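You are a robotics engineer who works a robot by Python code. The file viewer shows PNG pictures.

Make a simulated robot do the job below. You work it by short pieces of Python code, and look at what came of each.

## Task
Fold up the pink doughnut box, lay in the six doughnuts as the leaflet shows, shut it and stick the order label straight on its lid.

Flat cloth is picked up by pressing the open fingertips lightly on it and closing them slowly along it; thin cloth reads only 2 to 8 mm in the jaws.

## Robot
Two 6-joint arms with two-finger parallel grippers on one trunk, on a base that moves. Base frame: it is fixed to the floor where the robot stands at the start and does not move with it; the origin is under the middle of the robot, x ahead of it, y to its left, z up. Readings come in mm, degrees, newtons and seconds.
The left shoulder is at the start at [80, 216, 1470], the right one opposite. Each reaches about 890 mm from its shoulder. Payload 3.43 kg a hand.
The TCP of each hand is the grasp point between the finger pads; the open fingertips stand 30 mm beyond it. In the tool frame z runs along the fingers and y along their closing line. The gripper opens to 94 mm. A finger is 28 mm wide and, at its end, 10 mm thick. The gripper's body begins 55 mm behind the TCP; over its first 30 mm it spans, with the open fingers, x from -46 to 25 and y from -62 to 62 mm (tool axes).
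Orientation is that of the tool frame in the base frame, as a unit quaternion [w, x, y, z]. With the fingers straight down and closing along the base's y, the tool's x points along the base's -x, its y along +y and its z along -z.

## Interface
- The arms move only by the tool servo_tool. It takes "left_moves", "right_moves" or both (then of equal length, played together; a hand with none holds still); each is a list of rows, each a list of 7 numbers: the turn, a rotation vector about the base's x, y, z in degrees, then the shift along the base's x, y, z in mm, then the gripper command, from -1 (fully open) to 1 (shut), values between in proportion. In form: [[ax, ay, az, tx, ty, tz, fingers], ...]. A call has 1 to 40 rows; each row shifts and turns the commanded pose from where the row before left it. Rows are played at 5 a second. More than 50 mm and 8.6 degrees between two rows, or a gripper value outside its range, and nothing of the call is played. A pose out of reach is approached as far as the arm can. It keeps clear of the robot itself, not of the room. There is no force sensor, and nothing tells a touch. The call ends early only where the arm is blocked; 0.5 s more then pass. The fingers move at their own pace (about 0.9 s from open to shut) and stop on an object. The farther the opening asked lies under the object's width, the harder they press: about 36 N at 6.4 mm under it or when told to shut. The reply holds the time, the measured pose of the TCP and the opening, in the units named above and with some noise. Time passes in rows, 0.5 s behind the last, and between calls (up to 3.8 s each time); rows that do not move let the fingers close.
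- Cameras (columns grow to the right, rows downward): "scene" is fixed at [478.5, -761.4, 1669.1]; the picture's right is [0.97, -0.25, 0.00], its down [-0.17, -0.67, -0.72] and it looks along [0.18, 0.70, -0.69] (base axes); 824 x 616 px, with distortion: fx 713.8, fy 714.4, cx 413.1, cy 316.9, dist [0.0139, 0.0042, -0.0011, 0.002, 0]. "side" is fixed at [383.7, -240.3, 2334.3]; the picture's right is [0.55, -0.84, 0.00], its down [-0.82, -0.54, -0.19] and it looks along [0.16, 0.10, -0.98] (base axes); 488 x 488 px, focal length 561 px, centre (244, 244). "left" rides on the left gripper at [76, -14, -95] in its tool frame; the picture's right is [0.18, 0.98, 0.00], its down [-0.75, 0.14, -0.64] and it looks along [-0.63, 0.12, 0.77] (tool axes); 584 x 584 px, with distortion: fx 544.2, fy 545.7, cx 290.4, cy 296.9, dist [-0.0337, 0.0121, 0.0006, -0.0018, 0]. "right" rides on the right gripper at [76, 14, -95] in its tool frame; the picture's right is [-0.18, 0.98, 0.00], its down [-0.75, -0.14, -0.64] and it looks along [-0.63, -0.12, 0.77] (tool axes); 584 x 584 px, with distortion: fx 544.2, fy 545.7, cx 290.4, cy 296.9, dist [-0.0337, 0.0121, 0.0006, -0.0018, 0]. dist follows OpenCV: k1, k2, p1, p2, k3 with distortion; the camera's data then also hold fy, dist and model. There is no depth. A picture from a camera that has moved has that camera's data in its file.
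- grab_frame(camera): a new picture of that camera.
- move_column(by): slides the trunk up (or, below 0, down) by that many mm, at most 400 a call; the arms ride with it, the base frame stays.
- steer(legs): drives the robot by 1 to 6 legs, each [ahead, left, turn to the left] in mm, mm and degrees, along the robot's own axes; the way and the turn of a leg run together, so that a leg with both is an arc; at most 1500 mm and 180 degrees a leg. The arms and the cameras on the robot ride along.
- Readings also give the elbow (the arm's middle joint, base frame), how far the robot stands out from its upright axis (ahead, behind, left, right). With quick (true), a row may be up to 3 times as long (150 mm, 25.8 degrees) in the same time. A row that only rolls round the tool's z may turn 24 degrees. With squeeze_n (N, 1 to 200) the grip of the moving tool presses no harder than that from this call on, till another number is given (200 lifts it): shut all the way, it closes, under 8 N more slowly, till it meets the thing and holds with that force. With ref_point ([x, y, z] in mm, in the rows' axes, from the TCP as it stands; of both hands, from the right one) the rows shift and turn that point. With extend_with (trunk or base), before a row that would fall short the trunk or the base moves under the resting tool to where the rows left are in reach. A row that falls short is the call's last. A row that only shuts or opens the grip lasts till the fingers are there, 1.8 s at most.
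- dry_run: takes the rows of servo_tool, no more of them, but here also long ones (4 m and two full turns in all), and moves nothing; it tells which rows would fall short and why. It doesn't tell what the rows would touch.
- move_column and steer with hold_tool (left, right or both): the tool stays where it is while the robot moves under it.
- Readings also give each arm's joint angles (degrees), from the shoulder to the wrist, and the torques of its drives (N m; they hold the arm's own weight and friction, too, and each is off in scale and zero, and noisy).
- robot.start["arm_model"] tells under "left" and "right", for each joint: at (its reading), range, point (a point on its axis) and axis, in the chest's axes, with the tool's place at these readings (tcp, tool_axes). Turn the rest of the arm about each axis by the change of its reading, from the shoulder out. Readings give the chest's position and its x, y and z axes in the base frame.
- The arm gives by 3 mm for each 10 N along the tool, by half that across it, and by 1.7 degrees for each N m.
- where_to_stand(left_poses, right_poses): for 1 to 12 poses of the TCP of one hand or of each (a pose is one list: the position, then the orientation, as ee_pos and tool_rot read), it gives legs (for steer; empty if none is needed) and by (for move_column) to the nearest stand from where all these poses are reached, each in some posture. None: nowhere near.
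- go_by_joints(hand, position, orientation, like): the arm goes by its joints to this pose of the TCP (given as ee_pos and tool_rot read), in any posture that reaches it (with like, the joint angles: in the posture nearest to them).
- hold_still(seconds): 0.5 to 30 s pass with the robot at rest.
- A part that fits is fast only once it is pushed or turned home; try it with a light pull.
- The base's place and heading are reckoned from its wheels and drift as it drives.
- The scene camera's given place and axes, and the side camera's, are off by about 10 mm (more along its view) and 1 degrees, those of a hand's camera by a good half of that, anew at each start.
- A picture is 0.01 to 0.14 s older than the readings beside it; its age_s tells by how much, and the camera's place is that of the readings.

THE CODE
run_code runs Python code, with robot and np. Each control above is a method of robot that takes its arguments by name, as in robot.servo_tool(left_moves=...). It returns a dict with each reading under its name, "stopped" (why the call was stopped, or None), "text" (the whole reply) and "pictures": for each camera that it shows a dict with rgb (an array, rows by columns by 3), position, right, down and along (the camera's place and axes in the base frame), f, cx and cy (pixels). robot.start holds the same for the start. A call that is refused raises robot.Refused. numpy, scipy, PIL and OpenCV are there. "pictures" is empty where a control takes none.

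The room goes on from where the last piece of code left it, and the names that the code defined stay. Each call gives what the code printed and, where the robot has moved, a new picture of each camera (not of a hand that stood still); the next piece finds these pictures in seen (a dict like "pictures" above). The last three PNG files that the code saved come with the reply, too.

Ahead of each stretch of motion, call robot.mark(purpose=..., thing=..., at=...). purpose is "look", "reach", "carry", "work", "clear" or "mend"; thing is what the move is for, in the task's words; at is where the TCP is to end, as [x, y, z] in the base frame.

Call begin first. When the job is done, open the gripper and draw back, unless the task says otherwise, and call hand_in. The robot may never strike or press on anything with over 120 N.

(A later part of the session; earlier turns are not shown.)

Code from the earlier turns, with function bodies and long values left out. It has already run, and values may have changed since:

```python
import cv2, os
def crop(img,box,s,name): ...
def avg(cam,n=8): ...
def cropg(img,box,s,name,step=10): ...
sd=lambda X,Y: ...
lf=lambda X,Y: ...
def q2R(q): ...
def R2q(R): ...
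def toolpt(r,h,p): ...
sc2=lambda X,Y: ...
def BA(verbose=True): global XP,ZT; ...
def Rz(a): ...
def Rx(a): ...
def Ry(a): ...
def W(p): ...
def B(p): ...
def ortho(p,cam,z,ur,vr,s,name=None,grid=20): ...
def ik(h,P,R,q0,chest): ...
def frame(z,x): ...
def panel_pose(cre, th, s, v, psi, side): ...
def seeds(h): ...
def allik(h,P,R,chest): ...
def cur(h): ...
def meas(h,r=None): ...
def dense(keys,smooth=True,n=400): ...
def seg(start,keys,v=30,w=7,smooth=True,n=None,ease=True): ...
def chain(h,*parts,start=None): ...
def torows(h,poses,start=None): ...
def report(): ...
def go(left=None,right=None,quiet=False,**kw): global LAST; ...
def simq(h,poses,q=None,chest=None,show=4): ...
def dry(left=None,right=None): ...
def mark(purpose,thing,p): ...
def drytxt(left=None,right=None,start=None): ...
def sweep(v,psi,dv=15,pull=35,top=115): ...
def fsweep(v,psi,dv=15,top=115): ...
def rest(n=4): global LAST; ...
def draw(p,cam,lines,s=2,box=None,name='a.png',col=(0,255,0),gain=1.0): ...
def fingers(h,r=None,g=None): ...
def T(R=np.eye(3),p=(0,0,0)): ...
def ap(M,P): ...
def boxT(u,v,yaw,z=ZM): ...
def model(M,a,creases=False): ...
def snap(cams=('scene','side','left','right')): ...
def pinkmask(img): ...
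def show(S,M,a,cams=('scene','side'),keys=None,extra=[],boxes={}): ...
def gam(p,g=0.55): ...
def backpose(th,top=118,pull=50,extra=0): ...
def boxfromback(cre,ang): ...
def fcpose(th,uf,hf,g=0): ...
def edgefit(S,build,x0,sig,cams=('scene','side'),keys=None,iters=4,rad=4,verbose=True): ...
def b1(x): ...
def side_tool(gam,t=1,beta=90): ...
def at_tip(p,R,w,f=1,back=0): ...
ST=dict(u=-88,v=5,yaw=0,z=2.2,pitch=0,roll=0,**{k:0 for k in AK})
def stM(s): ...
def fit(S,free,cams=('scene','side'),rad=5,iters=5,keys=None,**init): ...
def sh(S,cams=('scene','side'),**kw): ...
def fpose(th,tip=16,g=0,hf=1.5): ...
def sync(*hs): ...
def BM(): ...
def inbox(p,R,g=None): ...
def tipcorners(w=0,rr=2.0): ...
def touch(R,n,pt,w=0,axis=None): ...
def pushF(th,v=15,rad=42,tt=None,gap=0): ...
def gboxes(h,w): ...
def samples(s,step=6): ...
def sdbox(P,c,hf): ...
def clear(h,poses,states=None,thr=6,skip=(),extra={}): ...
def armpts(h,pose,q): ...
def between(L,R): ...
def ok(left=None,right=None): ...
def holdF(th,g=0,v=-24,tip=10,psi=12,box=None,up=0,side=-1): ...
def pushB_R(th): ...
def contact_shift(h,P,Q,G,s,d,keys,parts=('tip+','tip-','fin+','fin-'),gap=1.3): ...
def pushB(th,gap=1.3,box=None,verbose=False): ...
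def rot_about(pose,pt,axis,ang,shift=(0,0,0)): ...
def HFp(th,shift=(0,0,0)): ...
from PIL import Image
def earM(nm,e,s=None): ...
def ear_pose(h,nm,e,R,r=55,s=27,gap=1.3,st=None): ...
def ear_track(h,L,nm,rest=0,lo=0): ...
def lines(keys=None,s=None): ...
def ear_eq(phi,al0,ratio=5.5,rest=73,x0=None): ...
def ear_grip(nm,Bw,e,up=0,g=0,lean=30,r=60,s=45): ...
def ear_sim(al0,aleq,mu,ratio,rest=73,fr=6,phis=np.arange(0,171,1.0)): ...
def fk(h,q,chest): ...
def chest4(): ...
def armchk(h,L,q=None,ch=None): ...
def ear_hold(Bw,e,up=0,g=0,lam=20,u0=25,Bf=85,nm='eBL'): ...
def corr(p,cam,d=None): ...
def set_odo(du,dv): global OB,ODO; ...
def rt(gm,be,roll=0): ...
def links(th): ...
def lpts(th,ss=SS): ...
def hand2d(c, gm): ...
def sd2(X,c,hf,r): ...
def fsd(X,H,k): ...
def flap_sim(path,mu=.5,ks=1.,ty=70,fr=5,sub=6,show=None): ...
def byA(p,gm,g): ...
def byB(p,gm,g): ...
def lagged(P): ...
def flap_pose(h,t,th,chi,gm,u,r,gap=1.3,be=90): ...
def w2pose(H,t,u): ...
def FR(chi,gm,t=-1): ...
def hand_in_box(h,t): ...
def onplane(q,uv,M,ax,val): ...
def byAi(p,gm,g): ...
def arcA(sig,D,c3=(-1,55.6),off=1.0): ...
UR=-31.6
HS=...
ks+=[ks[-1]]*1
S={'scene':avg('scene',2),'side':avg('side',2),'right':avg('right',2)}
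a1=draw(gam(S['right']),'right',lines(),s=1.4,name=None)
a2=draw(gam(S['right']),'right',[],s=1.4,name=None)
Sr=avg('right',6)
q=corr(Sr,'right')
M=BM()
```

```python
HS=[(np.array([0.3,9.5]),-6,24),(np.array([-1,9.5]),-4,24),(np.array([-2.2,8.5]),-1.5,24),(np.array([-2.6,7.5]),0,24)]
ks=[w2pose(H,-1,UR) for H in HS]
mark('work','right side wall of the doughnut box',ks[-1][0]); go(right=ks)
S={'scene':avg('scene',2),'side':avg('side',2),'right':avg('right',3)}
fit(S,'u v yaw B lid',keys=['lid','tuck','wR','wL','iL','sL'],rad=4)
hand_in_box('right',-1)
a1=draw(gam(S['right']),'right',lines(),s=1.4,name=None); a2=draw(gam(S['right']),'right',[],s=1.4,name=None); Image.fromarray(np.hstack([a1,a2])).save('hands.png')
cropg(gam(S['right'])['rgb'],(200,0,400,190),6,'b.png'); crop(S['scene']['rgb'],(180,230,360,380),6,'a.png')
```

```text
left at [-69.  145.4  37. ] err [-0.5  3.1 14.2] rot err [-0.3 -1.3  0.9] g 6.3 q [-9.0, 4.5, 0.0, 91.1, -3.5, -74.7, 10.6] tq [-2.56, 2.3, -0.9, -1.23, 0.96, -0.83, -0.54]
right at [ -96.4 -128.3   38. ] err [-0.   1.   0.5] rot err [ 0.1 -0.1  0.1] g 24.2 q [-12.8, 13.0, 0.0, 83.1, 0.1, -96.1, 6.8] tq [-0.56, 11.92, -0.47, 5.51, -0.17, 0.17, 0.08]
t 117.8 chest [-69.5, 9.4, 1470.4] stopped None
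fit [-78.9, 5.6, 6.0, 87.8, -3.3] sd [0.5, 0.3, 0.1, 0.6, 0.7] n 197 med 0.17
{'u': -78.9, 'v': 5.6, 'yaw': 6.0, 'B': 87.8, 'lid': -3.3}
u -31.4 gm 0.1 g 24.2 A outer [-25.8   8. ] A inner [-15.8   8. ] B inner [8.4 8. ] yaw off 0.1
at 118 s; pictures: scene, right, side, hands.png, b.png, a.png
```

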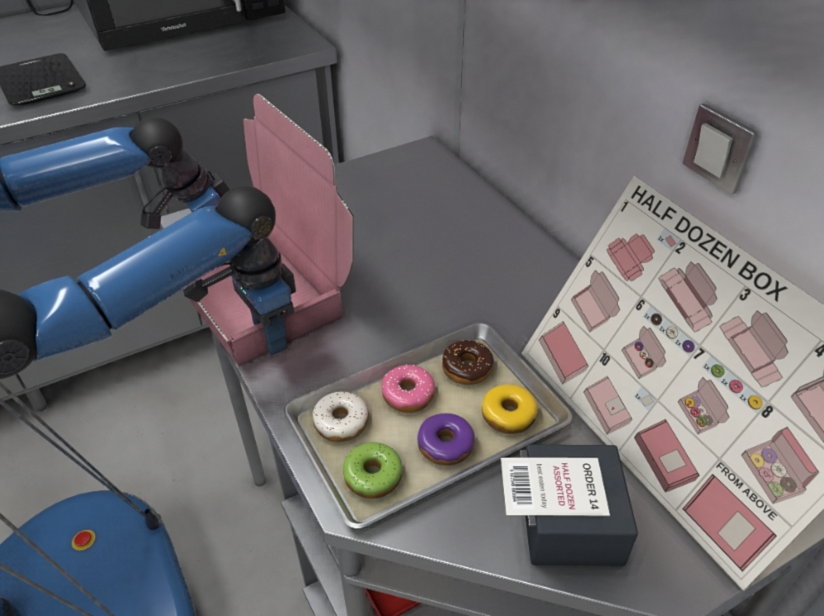

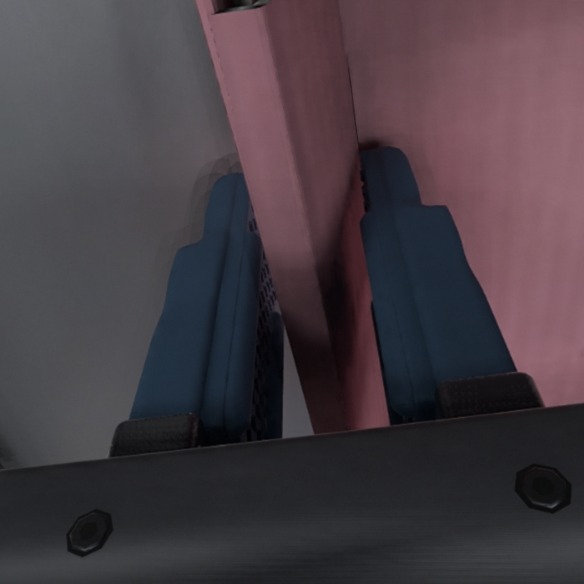

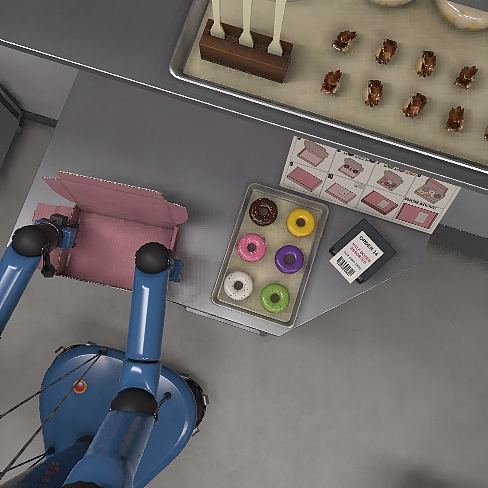

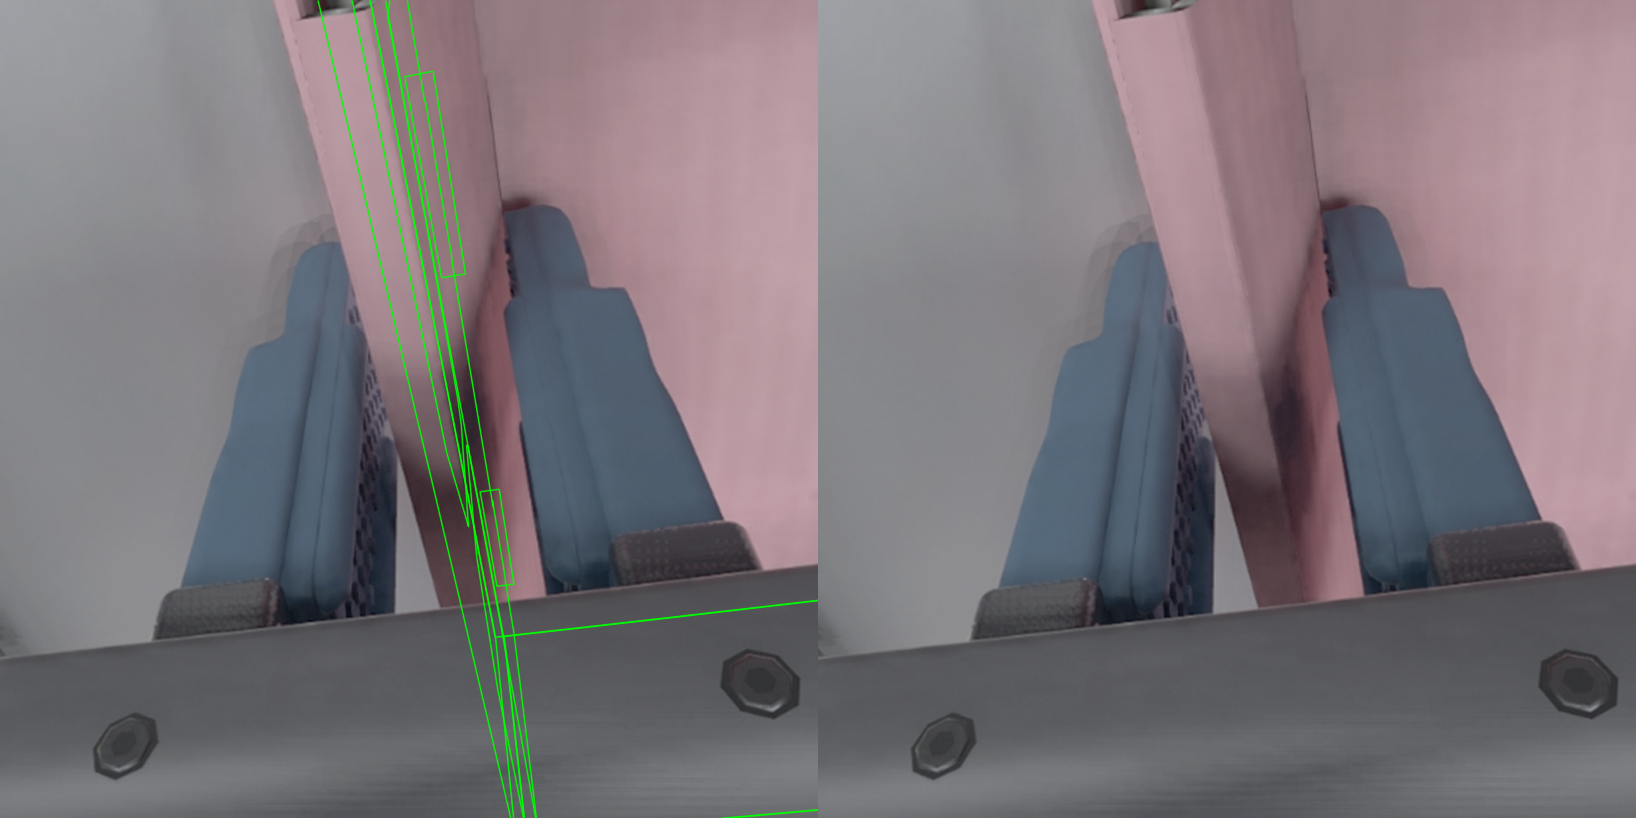

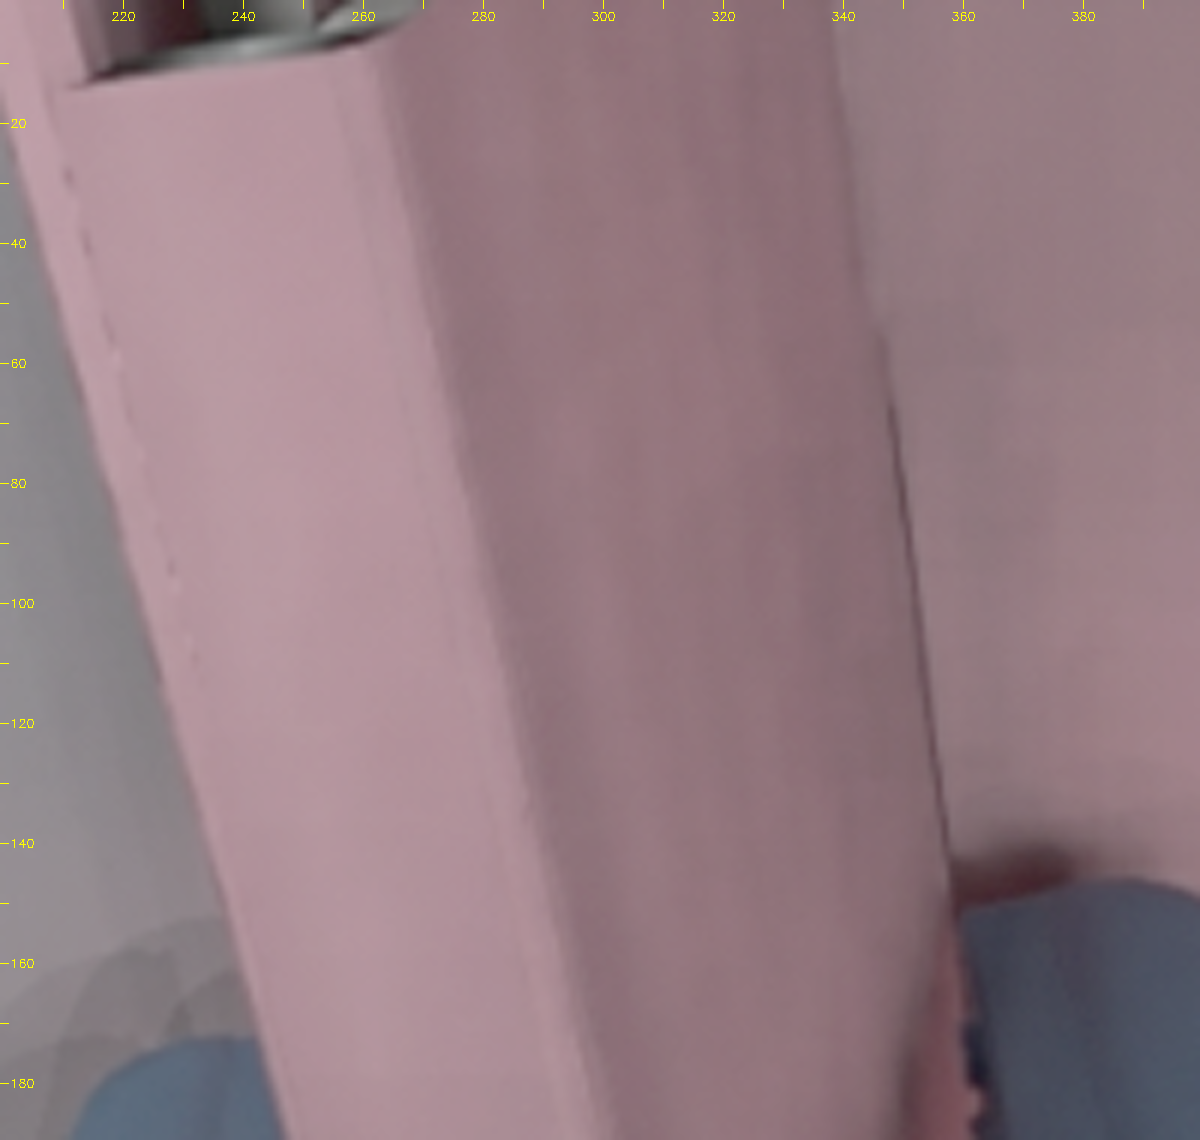

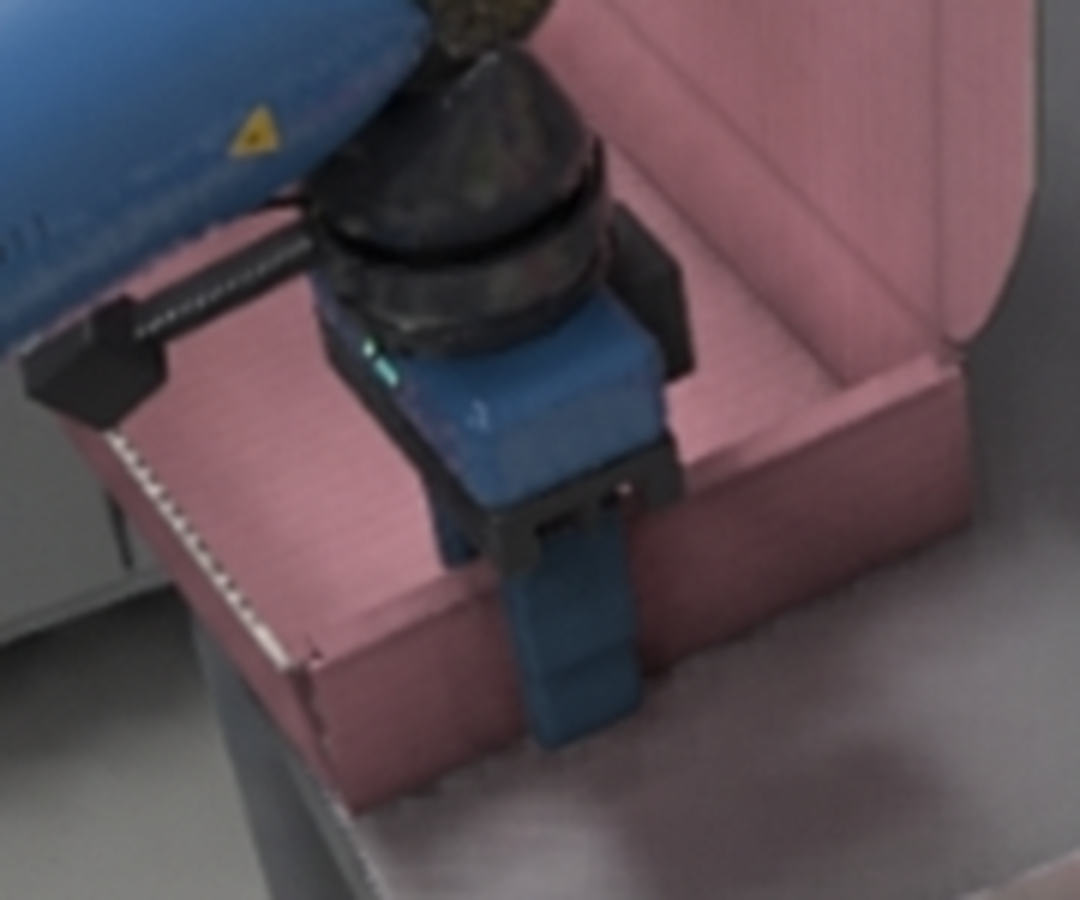

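```python
sync('right')
HS=[(np.array([-3.2,9.]),-3.5,24),(np.array([-2.5,9.5]),-7,18),(np.array([-0.5,9.5]),-7,0),(np.array([1.5,9.5]),-7,0)]
ks=[w2pose(H,-1,UR) for H in HS]; ks+=[ks[-1]]
mark('mend','tabs of the right inner wall',ks[-1][0]); go(right=ks); hand_in_box('right',-1); Sa=avg('right',2); Sa2=avg('scene',2)
HS=[(np.array([1.5,z]),-7,0) for z in(6,2,-2,-5,-5,-5)]
ks=[w2pose(H,-1,UR) for H in HS]
go(right=ks,squeeze_n=11); hand_in_box('right',-1)
S={'scene':avg('scene',3),'right':avg('right',3)}
def two(a,b,box,s,name):
    Image.fromarray(np.hstack([cv2.resize(gam(x)['rgb'][box[1]:box[3],box[0]:box[2]],None,fx=s,fy=s,interpolation=cv2.INTER_CUBIC) for x in(a,b)])).save(name)
two(Sa,S['right'],(200,0,400,190),4.5,'b.png'); two(Sa2,S['scene'],(215,275,350,375),6.5,'a.png')
```

```text
left at [-68.8 145.5  37. ] err [-0.4  3.3 14.2] rot err [-0.3 -1.3  0.9] g 6.3 q [-9.0, 4.6, 0.0, 91.0, -3.6, -74.8, 10.6] tq [-2.86, 1.77, -0.9, -1.33, 1.19, -0.88, -0.55]
right at [ -96.9 -130.9   39.1] err [-0.5 -1.1 -0.2] rot err [1.9 0.2 0. ] g 14.2 q [-15.2, 13.4, 0.0, 82.7, -5.3, -97.0, 8.6] tq [-0.56, 11.27, -0.5, 5.36, -1.08, 0.25, 0.0]
t 118.9 chest [-69.8, 9.6, 1470.4] stopped None
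u -32.2 gm -5.1 g 14.2 A outer [-15.5   7.7] A inner [-5.5  8.6] B inner [8.6 9.9] yaw off 0.0
left at [-68.8 145.4  36.9] err [-0.4  3.2 14.1] rot err [-0.3 -1.3  0.9] g 6.3 q [-8.9, 4.8, 0.0, 90.6, -3.5, -74.7, 10.5] tq [-3.2, 0.74, -1.0, -1.29, 1.25, -1.46, -0.51]
right at [ -96.1 -130.1   34.5] err [ 0.3 -0.2  9.7] rot err [ 0.9  0.1 -0.2] g 16.0 q [-15.5, 13.9, 0.0, 80.7, -6.0, -95.7, 9.1] tq [-1.36, 6.09, -0.37, -0.2, -0.22, 0.98, 0.14]
t 120.2 chest [-71.2, 9.1, 1469.9] stopped None
u -31.3 gm -6.1 g 16.0 A outer [-16.6   2.8] A inner [-6.7  3.8] B inner [9.2 5.5] yaw off -0.2
at 120 s; pictures: scene, right, side, b.png, a.png
```

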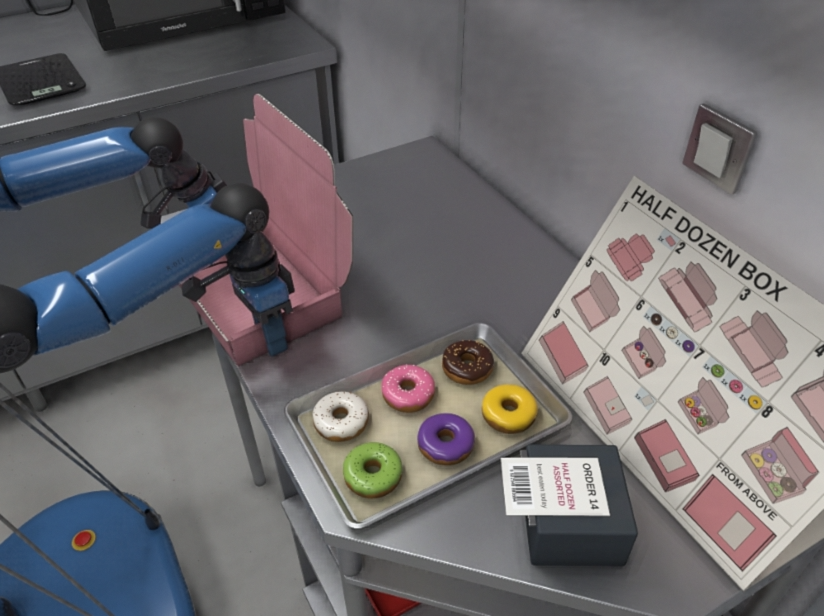

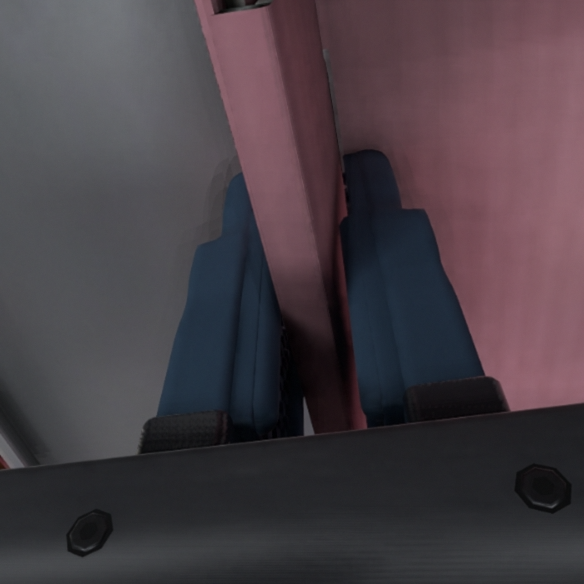

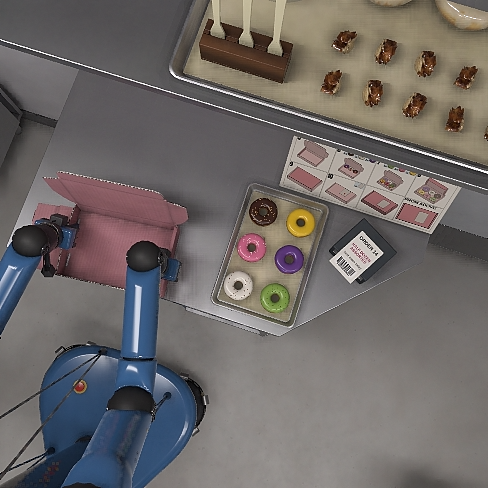

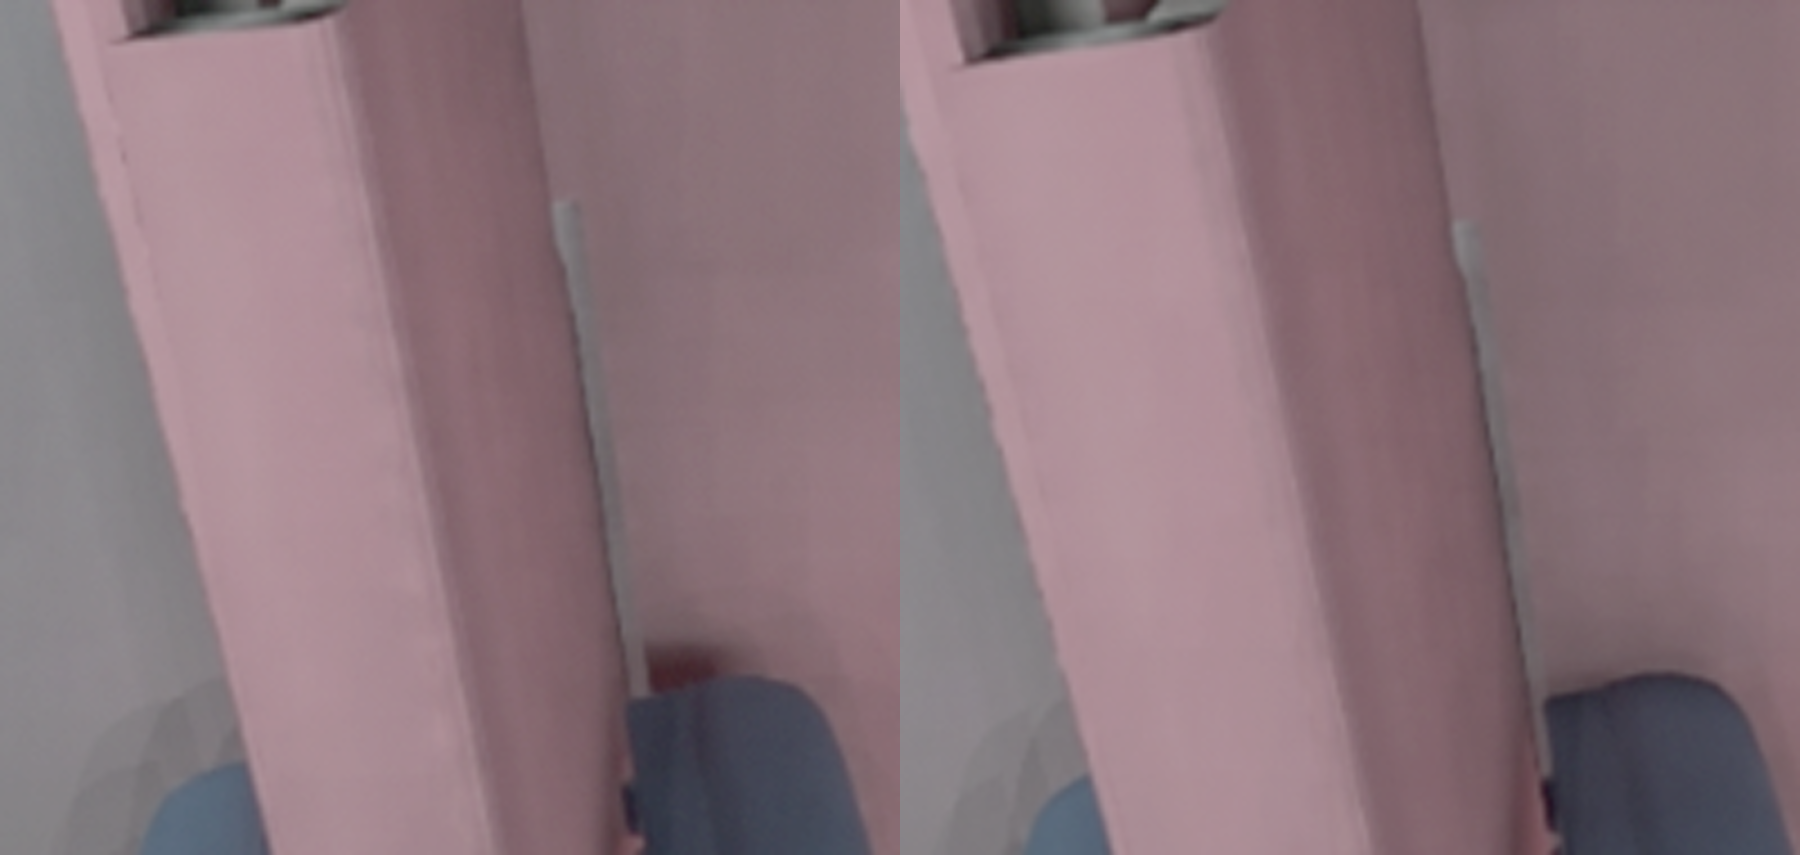

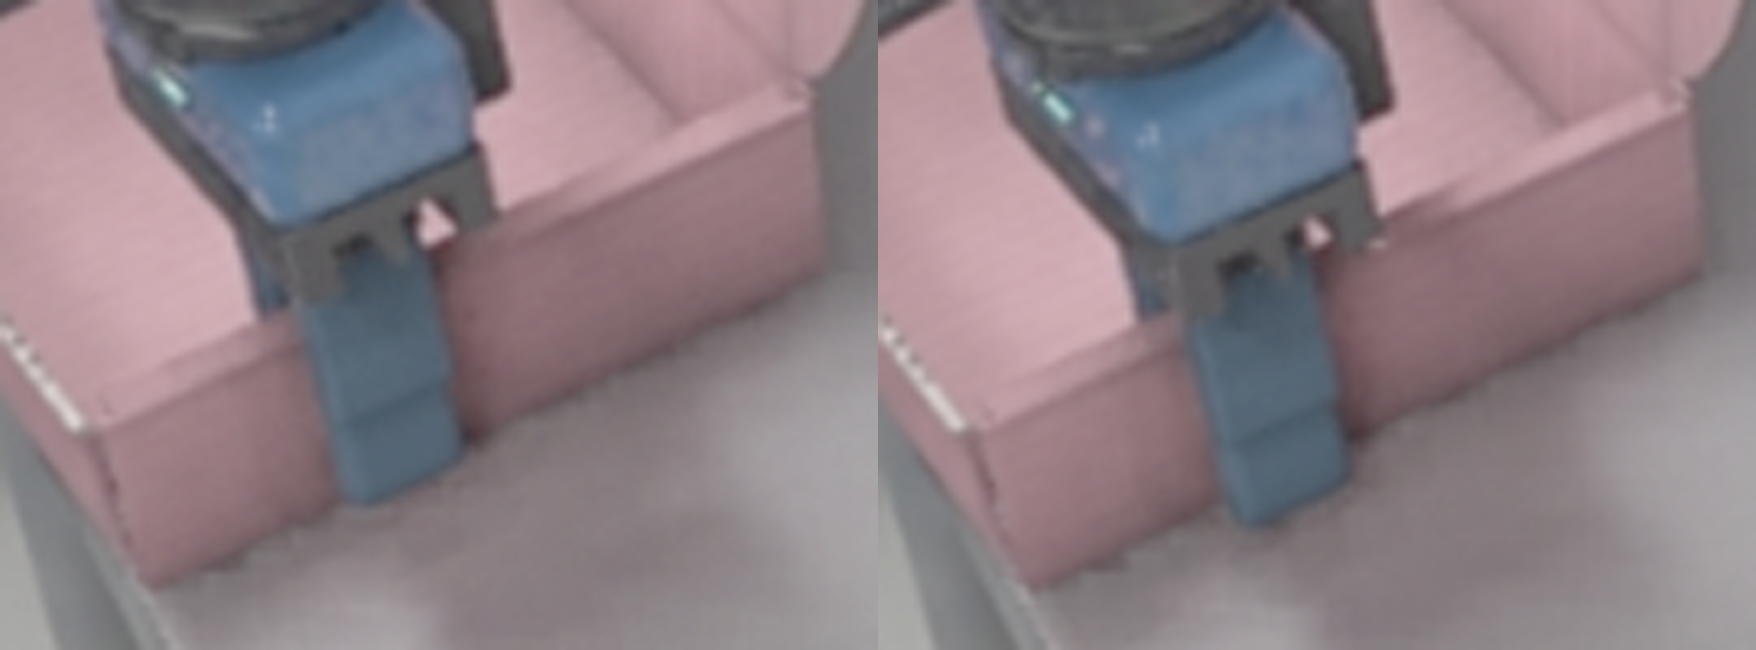

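```python
M=BM()
def both(a,b,box,s,name):
    cropg(gam(a)['rgb'],box,s,'t1.png'); cropg(gam(b)['rgb'],box,s,'t2.png'); Image.fromarray(np.vstack([np.array(Image.open(x)) for x in('t1.png','t2.png')])).save(name)
both(Sa,S['right'],(190,0,350,60),10,'b.png')
for P_,uvs in((Sa,[(224.5,9),(270,4.5)]),(S['right'],[(211,14.7),(265,7)])):
    q=corr(P_,'right'); print((B(q['position'])-M[:3,3])@M[:3,:3],[onplane(q,uv,M,2,56.7).round(2).tolist() for uv in uvs])
```

```text
[-101.8 -117.3  127.5] [[-87.8, -134.68, 56.7], [-87.36, -129.12, 56.7]]
[-101.8 -115.2  120.8] [[-88.84, -133.46, 56.7], [-88.61, -127.34, 56.7]]
at 120 s; pictures: t1.png, t2.png, b.png
```

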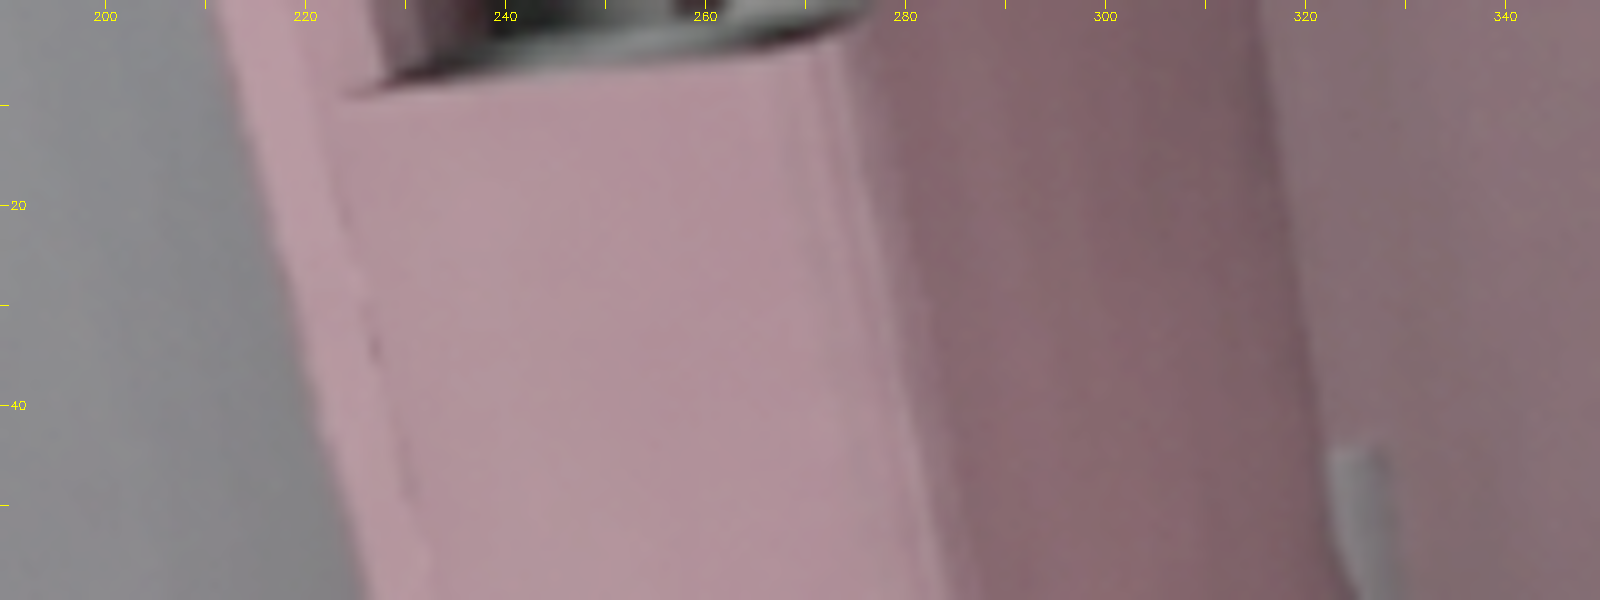

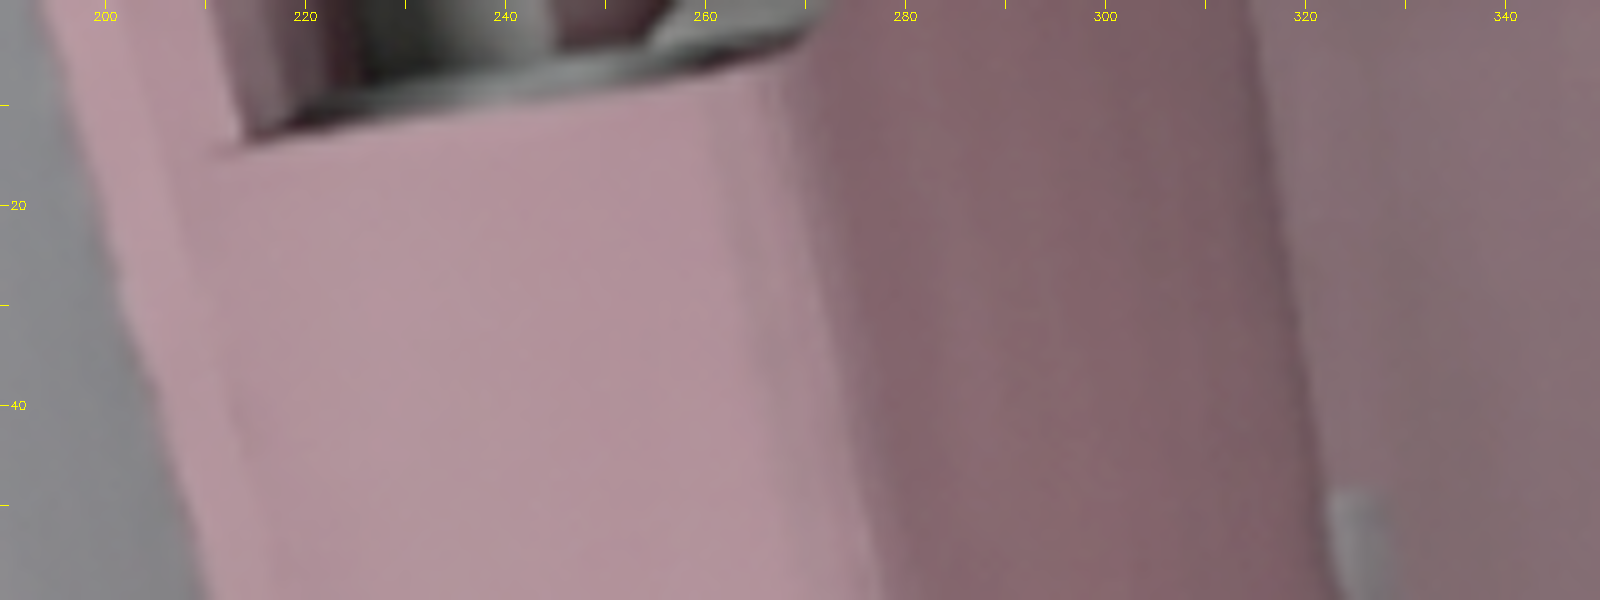

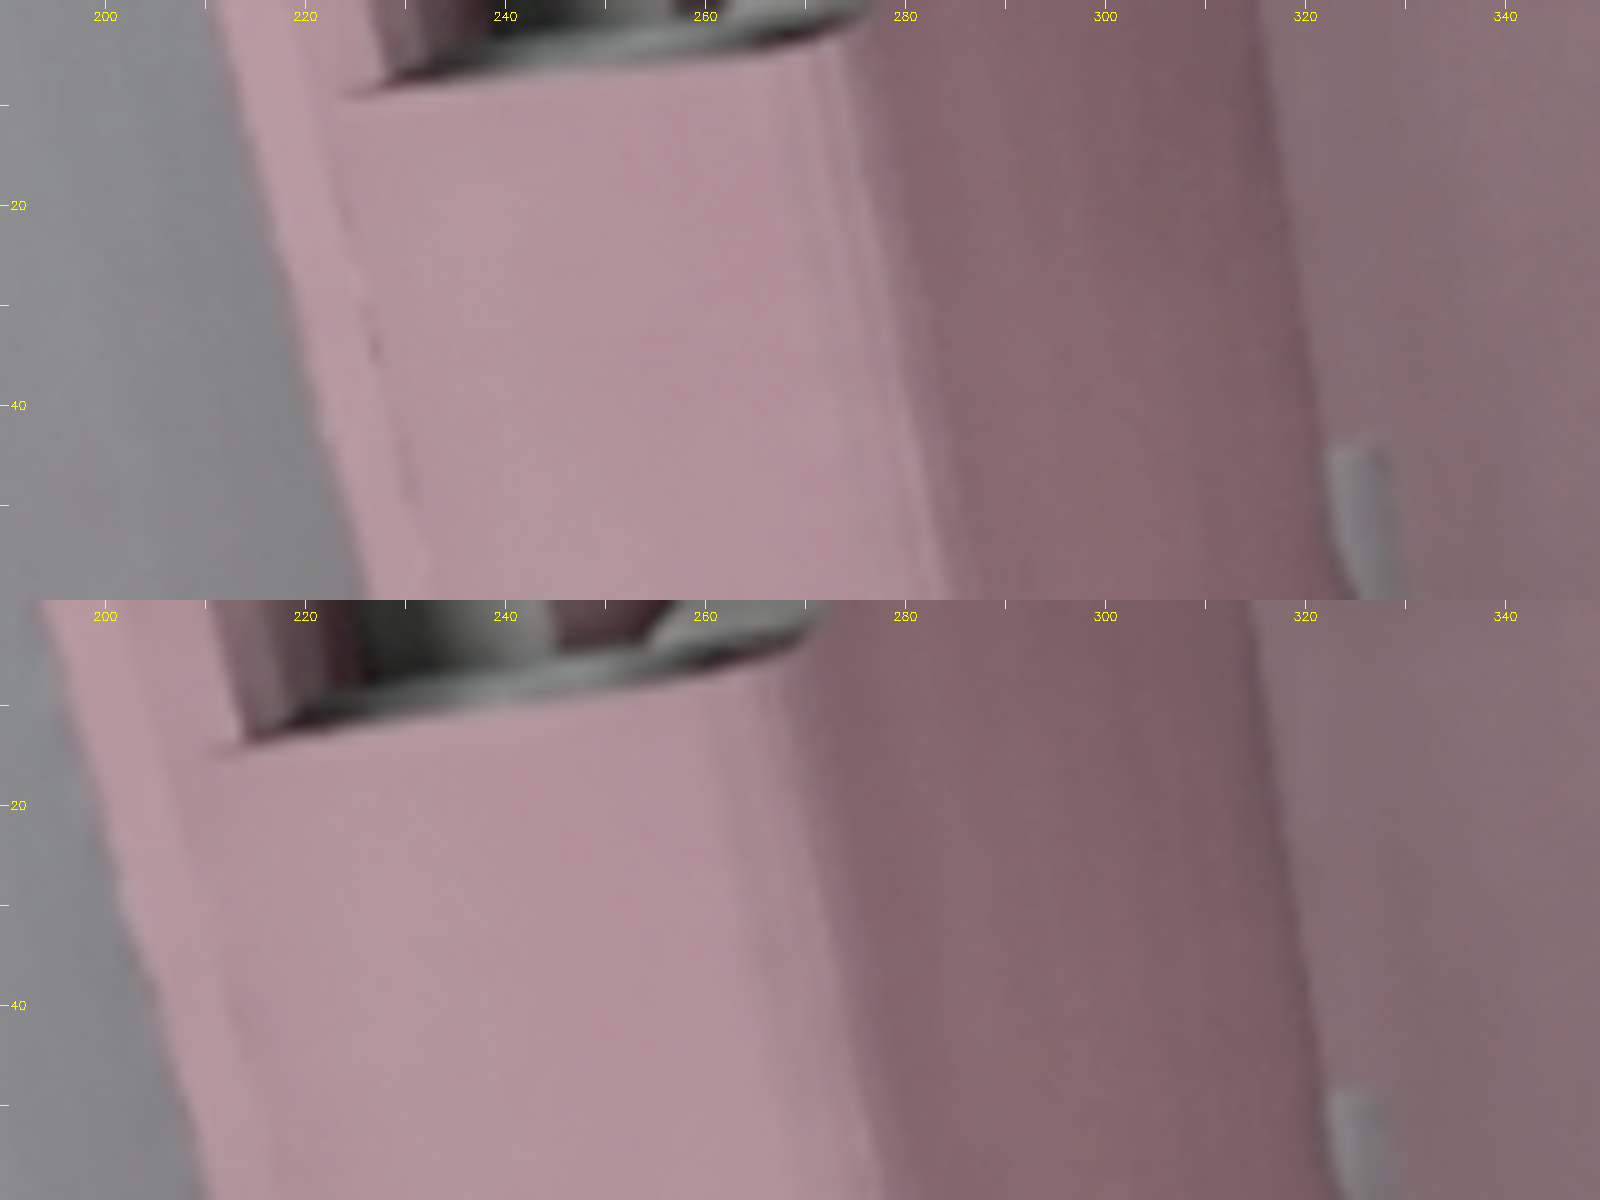

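```python
ST.update(B=85,F=85,eFL=86,eBL=88)
def ear_pose2(h,nm,e,R,g,r=55,s=24,k=1):
    a=dict(ST); a[nm]=e; Me,sg,t=earM(nm,e,a); pt=ap(Me,[sg*s,t*r,0]); R=BM()[:3,:3]@R; n='+' if k>0 else '-'
    P,X=contact_shift(h,pt-R@np.array([0,k*(g/2+5),26.]),R,g,a,Me[:3,2],[nm],parts=('tip'+n,'fin'+n))
    return (P,R,g),(X-Me[:3,3])@Me[:3,:3]
pm,Rm_,_=meas('left'); ks=[]
for e,gm,be,g in[(100,3,110,44),(115,6,110,44),(135,10,112,44),(152,13,115,44),(166,15,117,44)]:
    k,loc=ear_pose2('left','eBL',e,side_tool(gm,1,be),g,r=56,s=22); ks.append(k); print(e,k[0],loc)
print(pm)
u1=(pm+[0,-1.5,3],Rm_,24); u2=(pm+[1,-8,9],Rm_,36)
La=chain('left',([u1],dict(n=2,ease=False)),([u2]+ks,dict(v=16,w=6)))
for x in La: print(x[0],round(x[2]))
es=np.interp(np.arange(len(La)),[0,3,len(La)-1],[88,88,166]); clear('left',La[2:],[{'eBL':e} for e in es[2:]],skip=[(n,'eBL') for n in('tip+','fin+')]); between(La,[cur('right')]); print(armchk('left',La)[:,:2].min(0))
```

```text
100 [-65.  113.4  54. ] [24.3 44.1 -0. ]
115 [-63.5 103.1  55.1] [24.6 46.6 -0. ]
135 [-58.1  89.7  55.8] [25.6 50.2 -0. ]
152 [-49.   79.2  55.3] [26.8 54.9 -0. ]
166 [-37.8  72.8  54.4] [26.9 57.5  0. ]
[-68.8 145.4  36.9]
[-68.6 143.1  31.3] 12
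[-68.8 143.9  39.9] 24
[-67.9 137.7  45.7] 35
[-66.4 125.   51.2] 40
[-64.6 109.9  54.5] 44
[-60.7  94.9  55.6] 44
[-52.1  82.   55.5] 44
[-42.7  75.2  54.8] 44
[-37.8  72.8  54.4] 44
left near: {}
between hands (96, 8)
[ 36.5 252.3]
at 120 s; pictures: none, as the robot has not moved
```

```python
PL=[byA((98,-16),50,0),byA((97,3),50,0),byA((93,22.6),50,0),byA((86.5,38),50,0),byA((78.6,52),50,0),byA((68,65),50,0),byA((56,75.6),50,0),byA((43,83),50,6),byA((30,88),50,14),byA((16,91),49,22),byA((2.5,92),48,30),byA((-8,90.5),47,38),byA((-18,87.5),45,38),byA((-27,79.8),41,38),
    byAi((-24.5,67),33,38),byAi((-27,59),25,38),byAi(arcA(8,27.5),19,38),byAi(arcA(22,28),14,34),byAi(arcA(35,29),9,30.5),byAi(arcA(47,31),5,27)]
print([np.round(H[0]+(H[2]/2)*hand2d(0,H[1])[1]).tolist() for H in PL[8:]])
for mu,ks_ in((1.,2),(.6,2),(.3,2),(1.,1.3)):
    o=flap_sim(PL,mu,ks_,ty=75/ks_**.5,sub=5); print('mu',mu,'ks',ks_); print(o.T.round(0).astype(int))
UL=np.interp(np.arange(len(PL)),[0,4,12],[-74,-73,-68])
KL=[w2pose(H,1,u) for H,u in zip(PL,UL)]
print(armchk('left',KL)[:,:2].round(0).T); clear('left',KL[:3],skip=[(n,m) for n in('tip+','tip-','fin+','fin-') for m in('sL','iL')],thr=8); print(KL[0][0])
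```

```text
[[45.0, 70.0], [37.0, 67.0], [29.0, 62.0], [25.0, 55.0], [16.0, 54.0], [9.0, 48.0], [7.0, 46.0], [7.0, 43.0], [8.0, 40.0], [6.0, 38.0], [5.0, 35.0], [4.0, 31.0]]
mu 1.0 ks 2
[[  7  17  24  31  40  49  56  64  73  81  88  91  91  91  91  91  91  91  91]
 [  0   1   2   4   5   7  10  10  11  11  11  17  30  40  51  63  76  88 100]
 [  0   1   2   3   4   5   8   9   9   9   9  13  22  29  36  39  40  40  40]
 [ 57  57  57  57  41  40  39  39  38  37  35  35  28  28  28  29  29  30  31]
 [  0   0   1   1   1   2   2   2   2   2   2   4   7  10  12  11  11  12  11]
 [  0   0   0   0   0   0   0   0   0   0   0   0   0   0   0   0   0   0   0]]
mu 0.6 ks 2
[[ 7 17 24 31 40 49 56 65 73 82 89 91 91 91 91 91 91 91 89]
 [ 0  1  2  4  5  6  9  9 10 10 10 17 30 40 50 61 74 87 98]
 [ 0  1  2  3  4  5  7  8  8  8  8 13 22 30 38 41 42 42 43]
 [57 57 57 57 41 40 39 38 37 37 35 35 28 28 28 29 29 30 33]
 [ 0  1  1  1  1  2  2  2  2  2  2  4  7 10 12 12 12 11 11]
 [ 0  0  0  0  0  0  0  0  0  0  0  0  0  0  0  0  0  0  0]]
mu 0.3 ks 2
[[ 7 17 24 31 40 49 57 65 74 82 89 91 91 91 91 91 91 87 87]
 [ 0  1  3  4  5  6  8  9  9  9  9 17 29 39 50 59 72 84 92]
 [ 0  1  2  3  4  5  7  7  7  8  8 14 22 31 39 43 44 45 48]
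 [57 57 57 57 41 40 39 38 37 37 35 35 28 28 28 29 30 33 34]
 [ 0  1  1  1  1  2  2  2  2  2  2  4  7  9 11 12 11 11 11]
 [ 0  0  0  0  0  0  0  0  0  0  0  0  0  0  0  0  0  0  5]]
mu 1.0 ks 1.3
[[ 7 15 22 29 37 46 53 60 67 75 80 85 86 88 89 91 91 91 91]
 [ 0  3  5  7  9 11 13 16 18 19 21 24 34 41 50 57 68 80 92]
 [ 0  2  4  6  7  9 11 13 14 15 18 21 29 35 42 47 49 50 50]
 [57 57 57 42 41 41 40 40 39 39 38 38 31 31 30 30 30 30 32]
 [ 0  0  1  1  1  1  2  2  2  2  3  3  5  6  7  8  9  9  8]
 [ 0  0  0  0  0  0  0  0  0  0  0  0  0  0  0  0  0  0  0]]
[[ 14.  12.   9.   8.   7.   6.   6.   7.   8.   9.  10.  12.  13.  15.  15.  15.  14.  14.  13.  13.]
 [308. 301. 295. 289. 284. 279. 274. 271. 268. 264. 261. 259. 256. 253. 250. 248. 247. 246. 246. 245.]]
left near: {('body', 'table'): (-9.6, 0)}
[-180.   258.8   -4.4]
at 120 s; pictures: none, as the robot has not moved
```

```python
cr=cur('right'); cl=cur('left')
ks=[ear_pose2('left','eBL',e,side_tool(gm,1,be),g,r=56,s=22)[0] for e,gm,be,g in[(100,3,110,44),(115,6,110,44),(135,10,112,44),(152,13,115,44),(167,15,117,44)]]
La=[(cl[0]+[0,1,7],cl[1],24),(cl[0]+[0,2,13.5],cl[1],24),(cl[0]+[0,2,15],cl[1],30)]
La+=chain('left',([(pm+[1,-8,9],cl[1],38)]+ks,dict(v=16,w=6)),start=La[-1])
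if ok(left=La):
    mark('work','back-left ear of the doughnut box',La[-1][0]); go(left=La,right=[cr],squeeze_n=200)
    S={'scene':avg('scene',2),'side':avg('side',2),'left':avg('left',1),'right':avg('right',1)}
    ST['eBL']=166
    fit(S,'u v yaw B lid',keys=['lid','tuck','wR','wL','iL','sL'],rad=5); hand_in_box('right',-1)
    Ls=[]
    for e in(156,176):
        a=dict(ST);a['eBL']=e; Ls+=lines(['eBL'],a)
    a1=draw(gam(S['left']),'left',lines()+Ls,s=1.4,name=None); a2=draw(gam(S['right']),'right',[],s=1.4,name=None); Image.fromarray(np.hstack([a1,a2])).save('hands.png')
    sh(S)
```

```text
left at [-37.3  74.3  57. ] err [-0.5  1.8  2.7] rot err [ 0.1 -0.3 -0.1] g 43.8 q [-12.8, 6.8, 0.0, 89.5, 6.4, -66.2, 14.0] tq [0.2, 12.77, -0.89, 6.63, 0.13, 0.64, -0.16]
right at [ -95.  -130.1   34.4] err [ 1.4 -0.2  9.6] rot err [ 2.1 -0.  -0.1] g 14.4 q [-15.0, 13.6, 0.0, 81.4, -4.8, -95.7, 8.5] tq [-1.35, 5.11, -0.61, -0.14, -0.68, 0.59, 0.1]
t 123.6 chest [-69.6, 9.9, 1470.0] stopped None
fit [-79.8, 8.5, 5.9, 92.7, -14.5] sd [0.6, 0.4, 0.1, 1.4, 1.8] n 166 med 0.27
{'u': -79.8, 'v': 8.5, 'yaw': 5.9, 'B': 92.7, 'lid': -14.5}
u -29.3 gm -4.9 g 14.4 A outer [-13.3   3. ] A inner [-3.3  3.9] B inner [11.1  5.1] yaw off -0.0
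at 124 s; pictures: scene, left, side, hands.png, a.png, b.png
```

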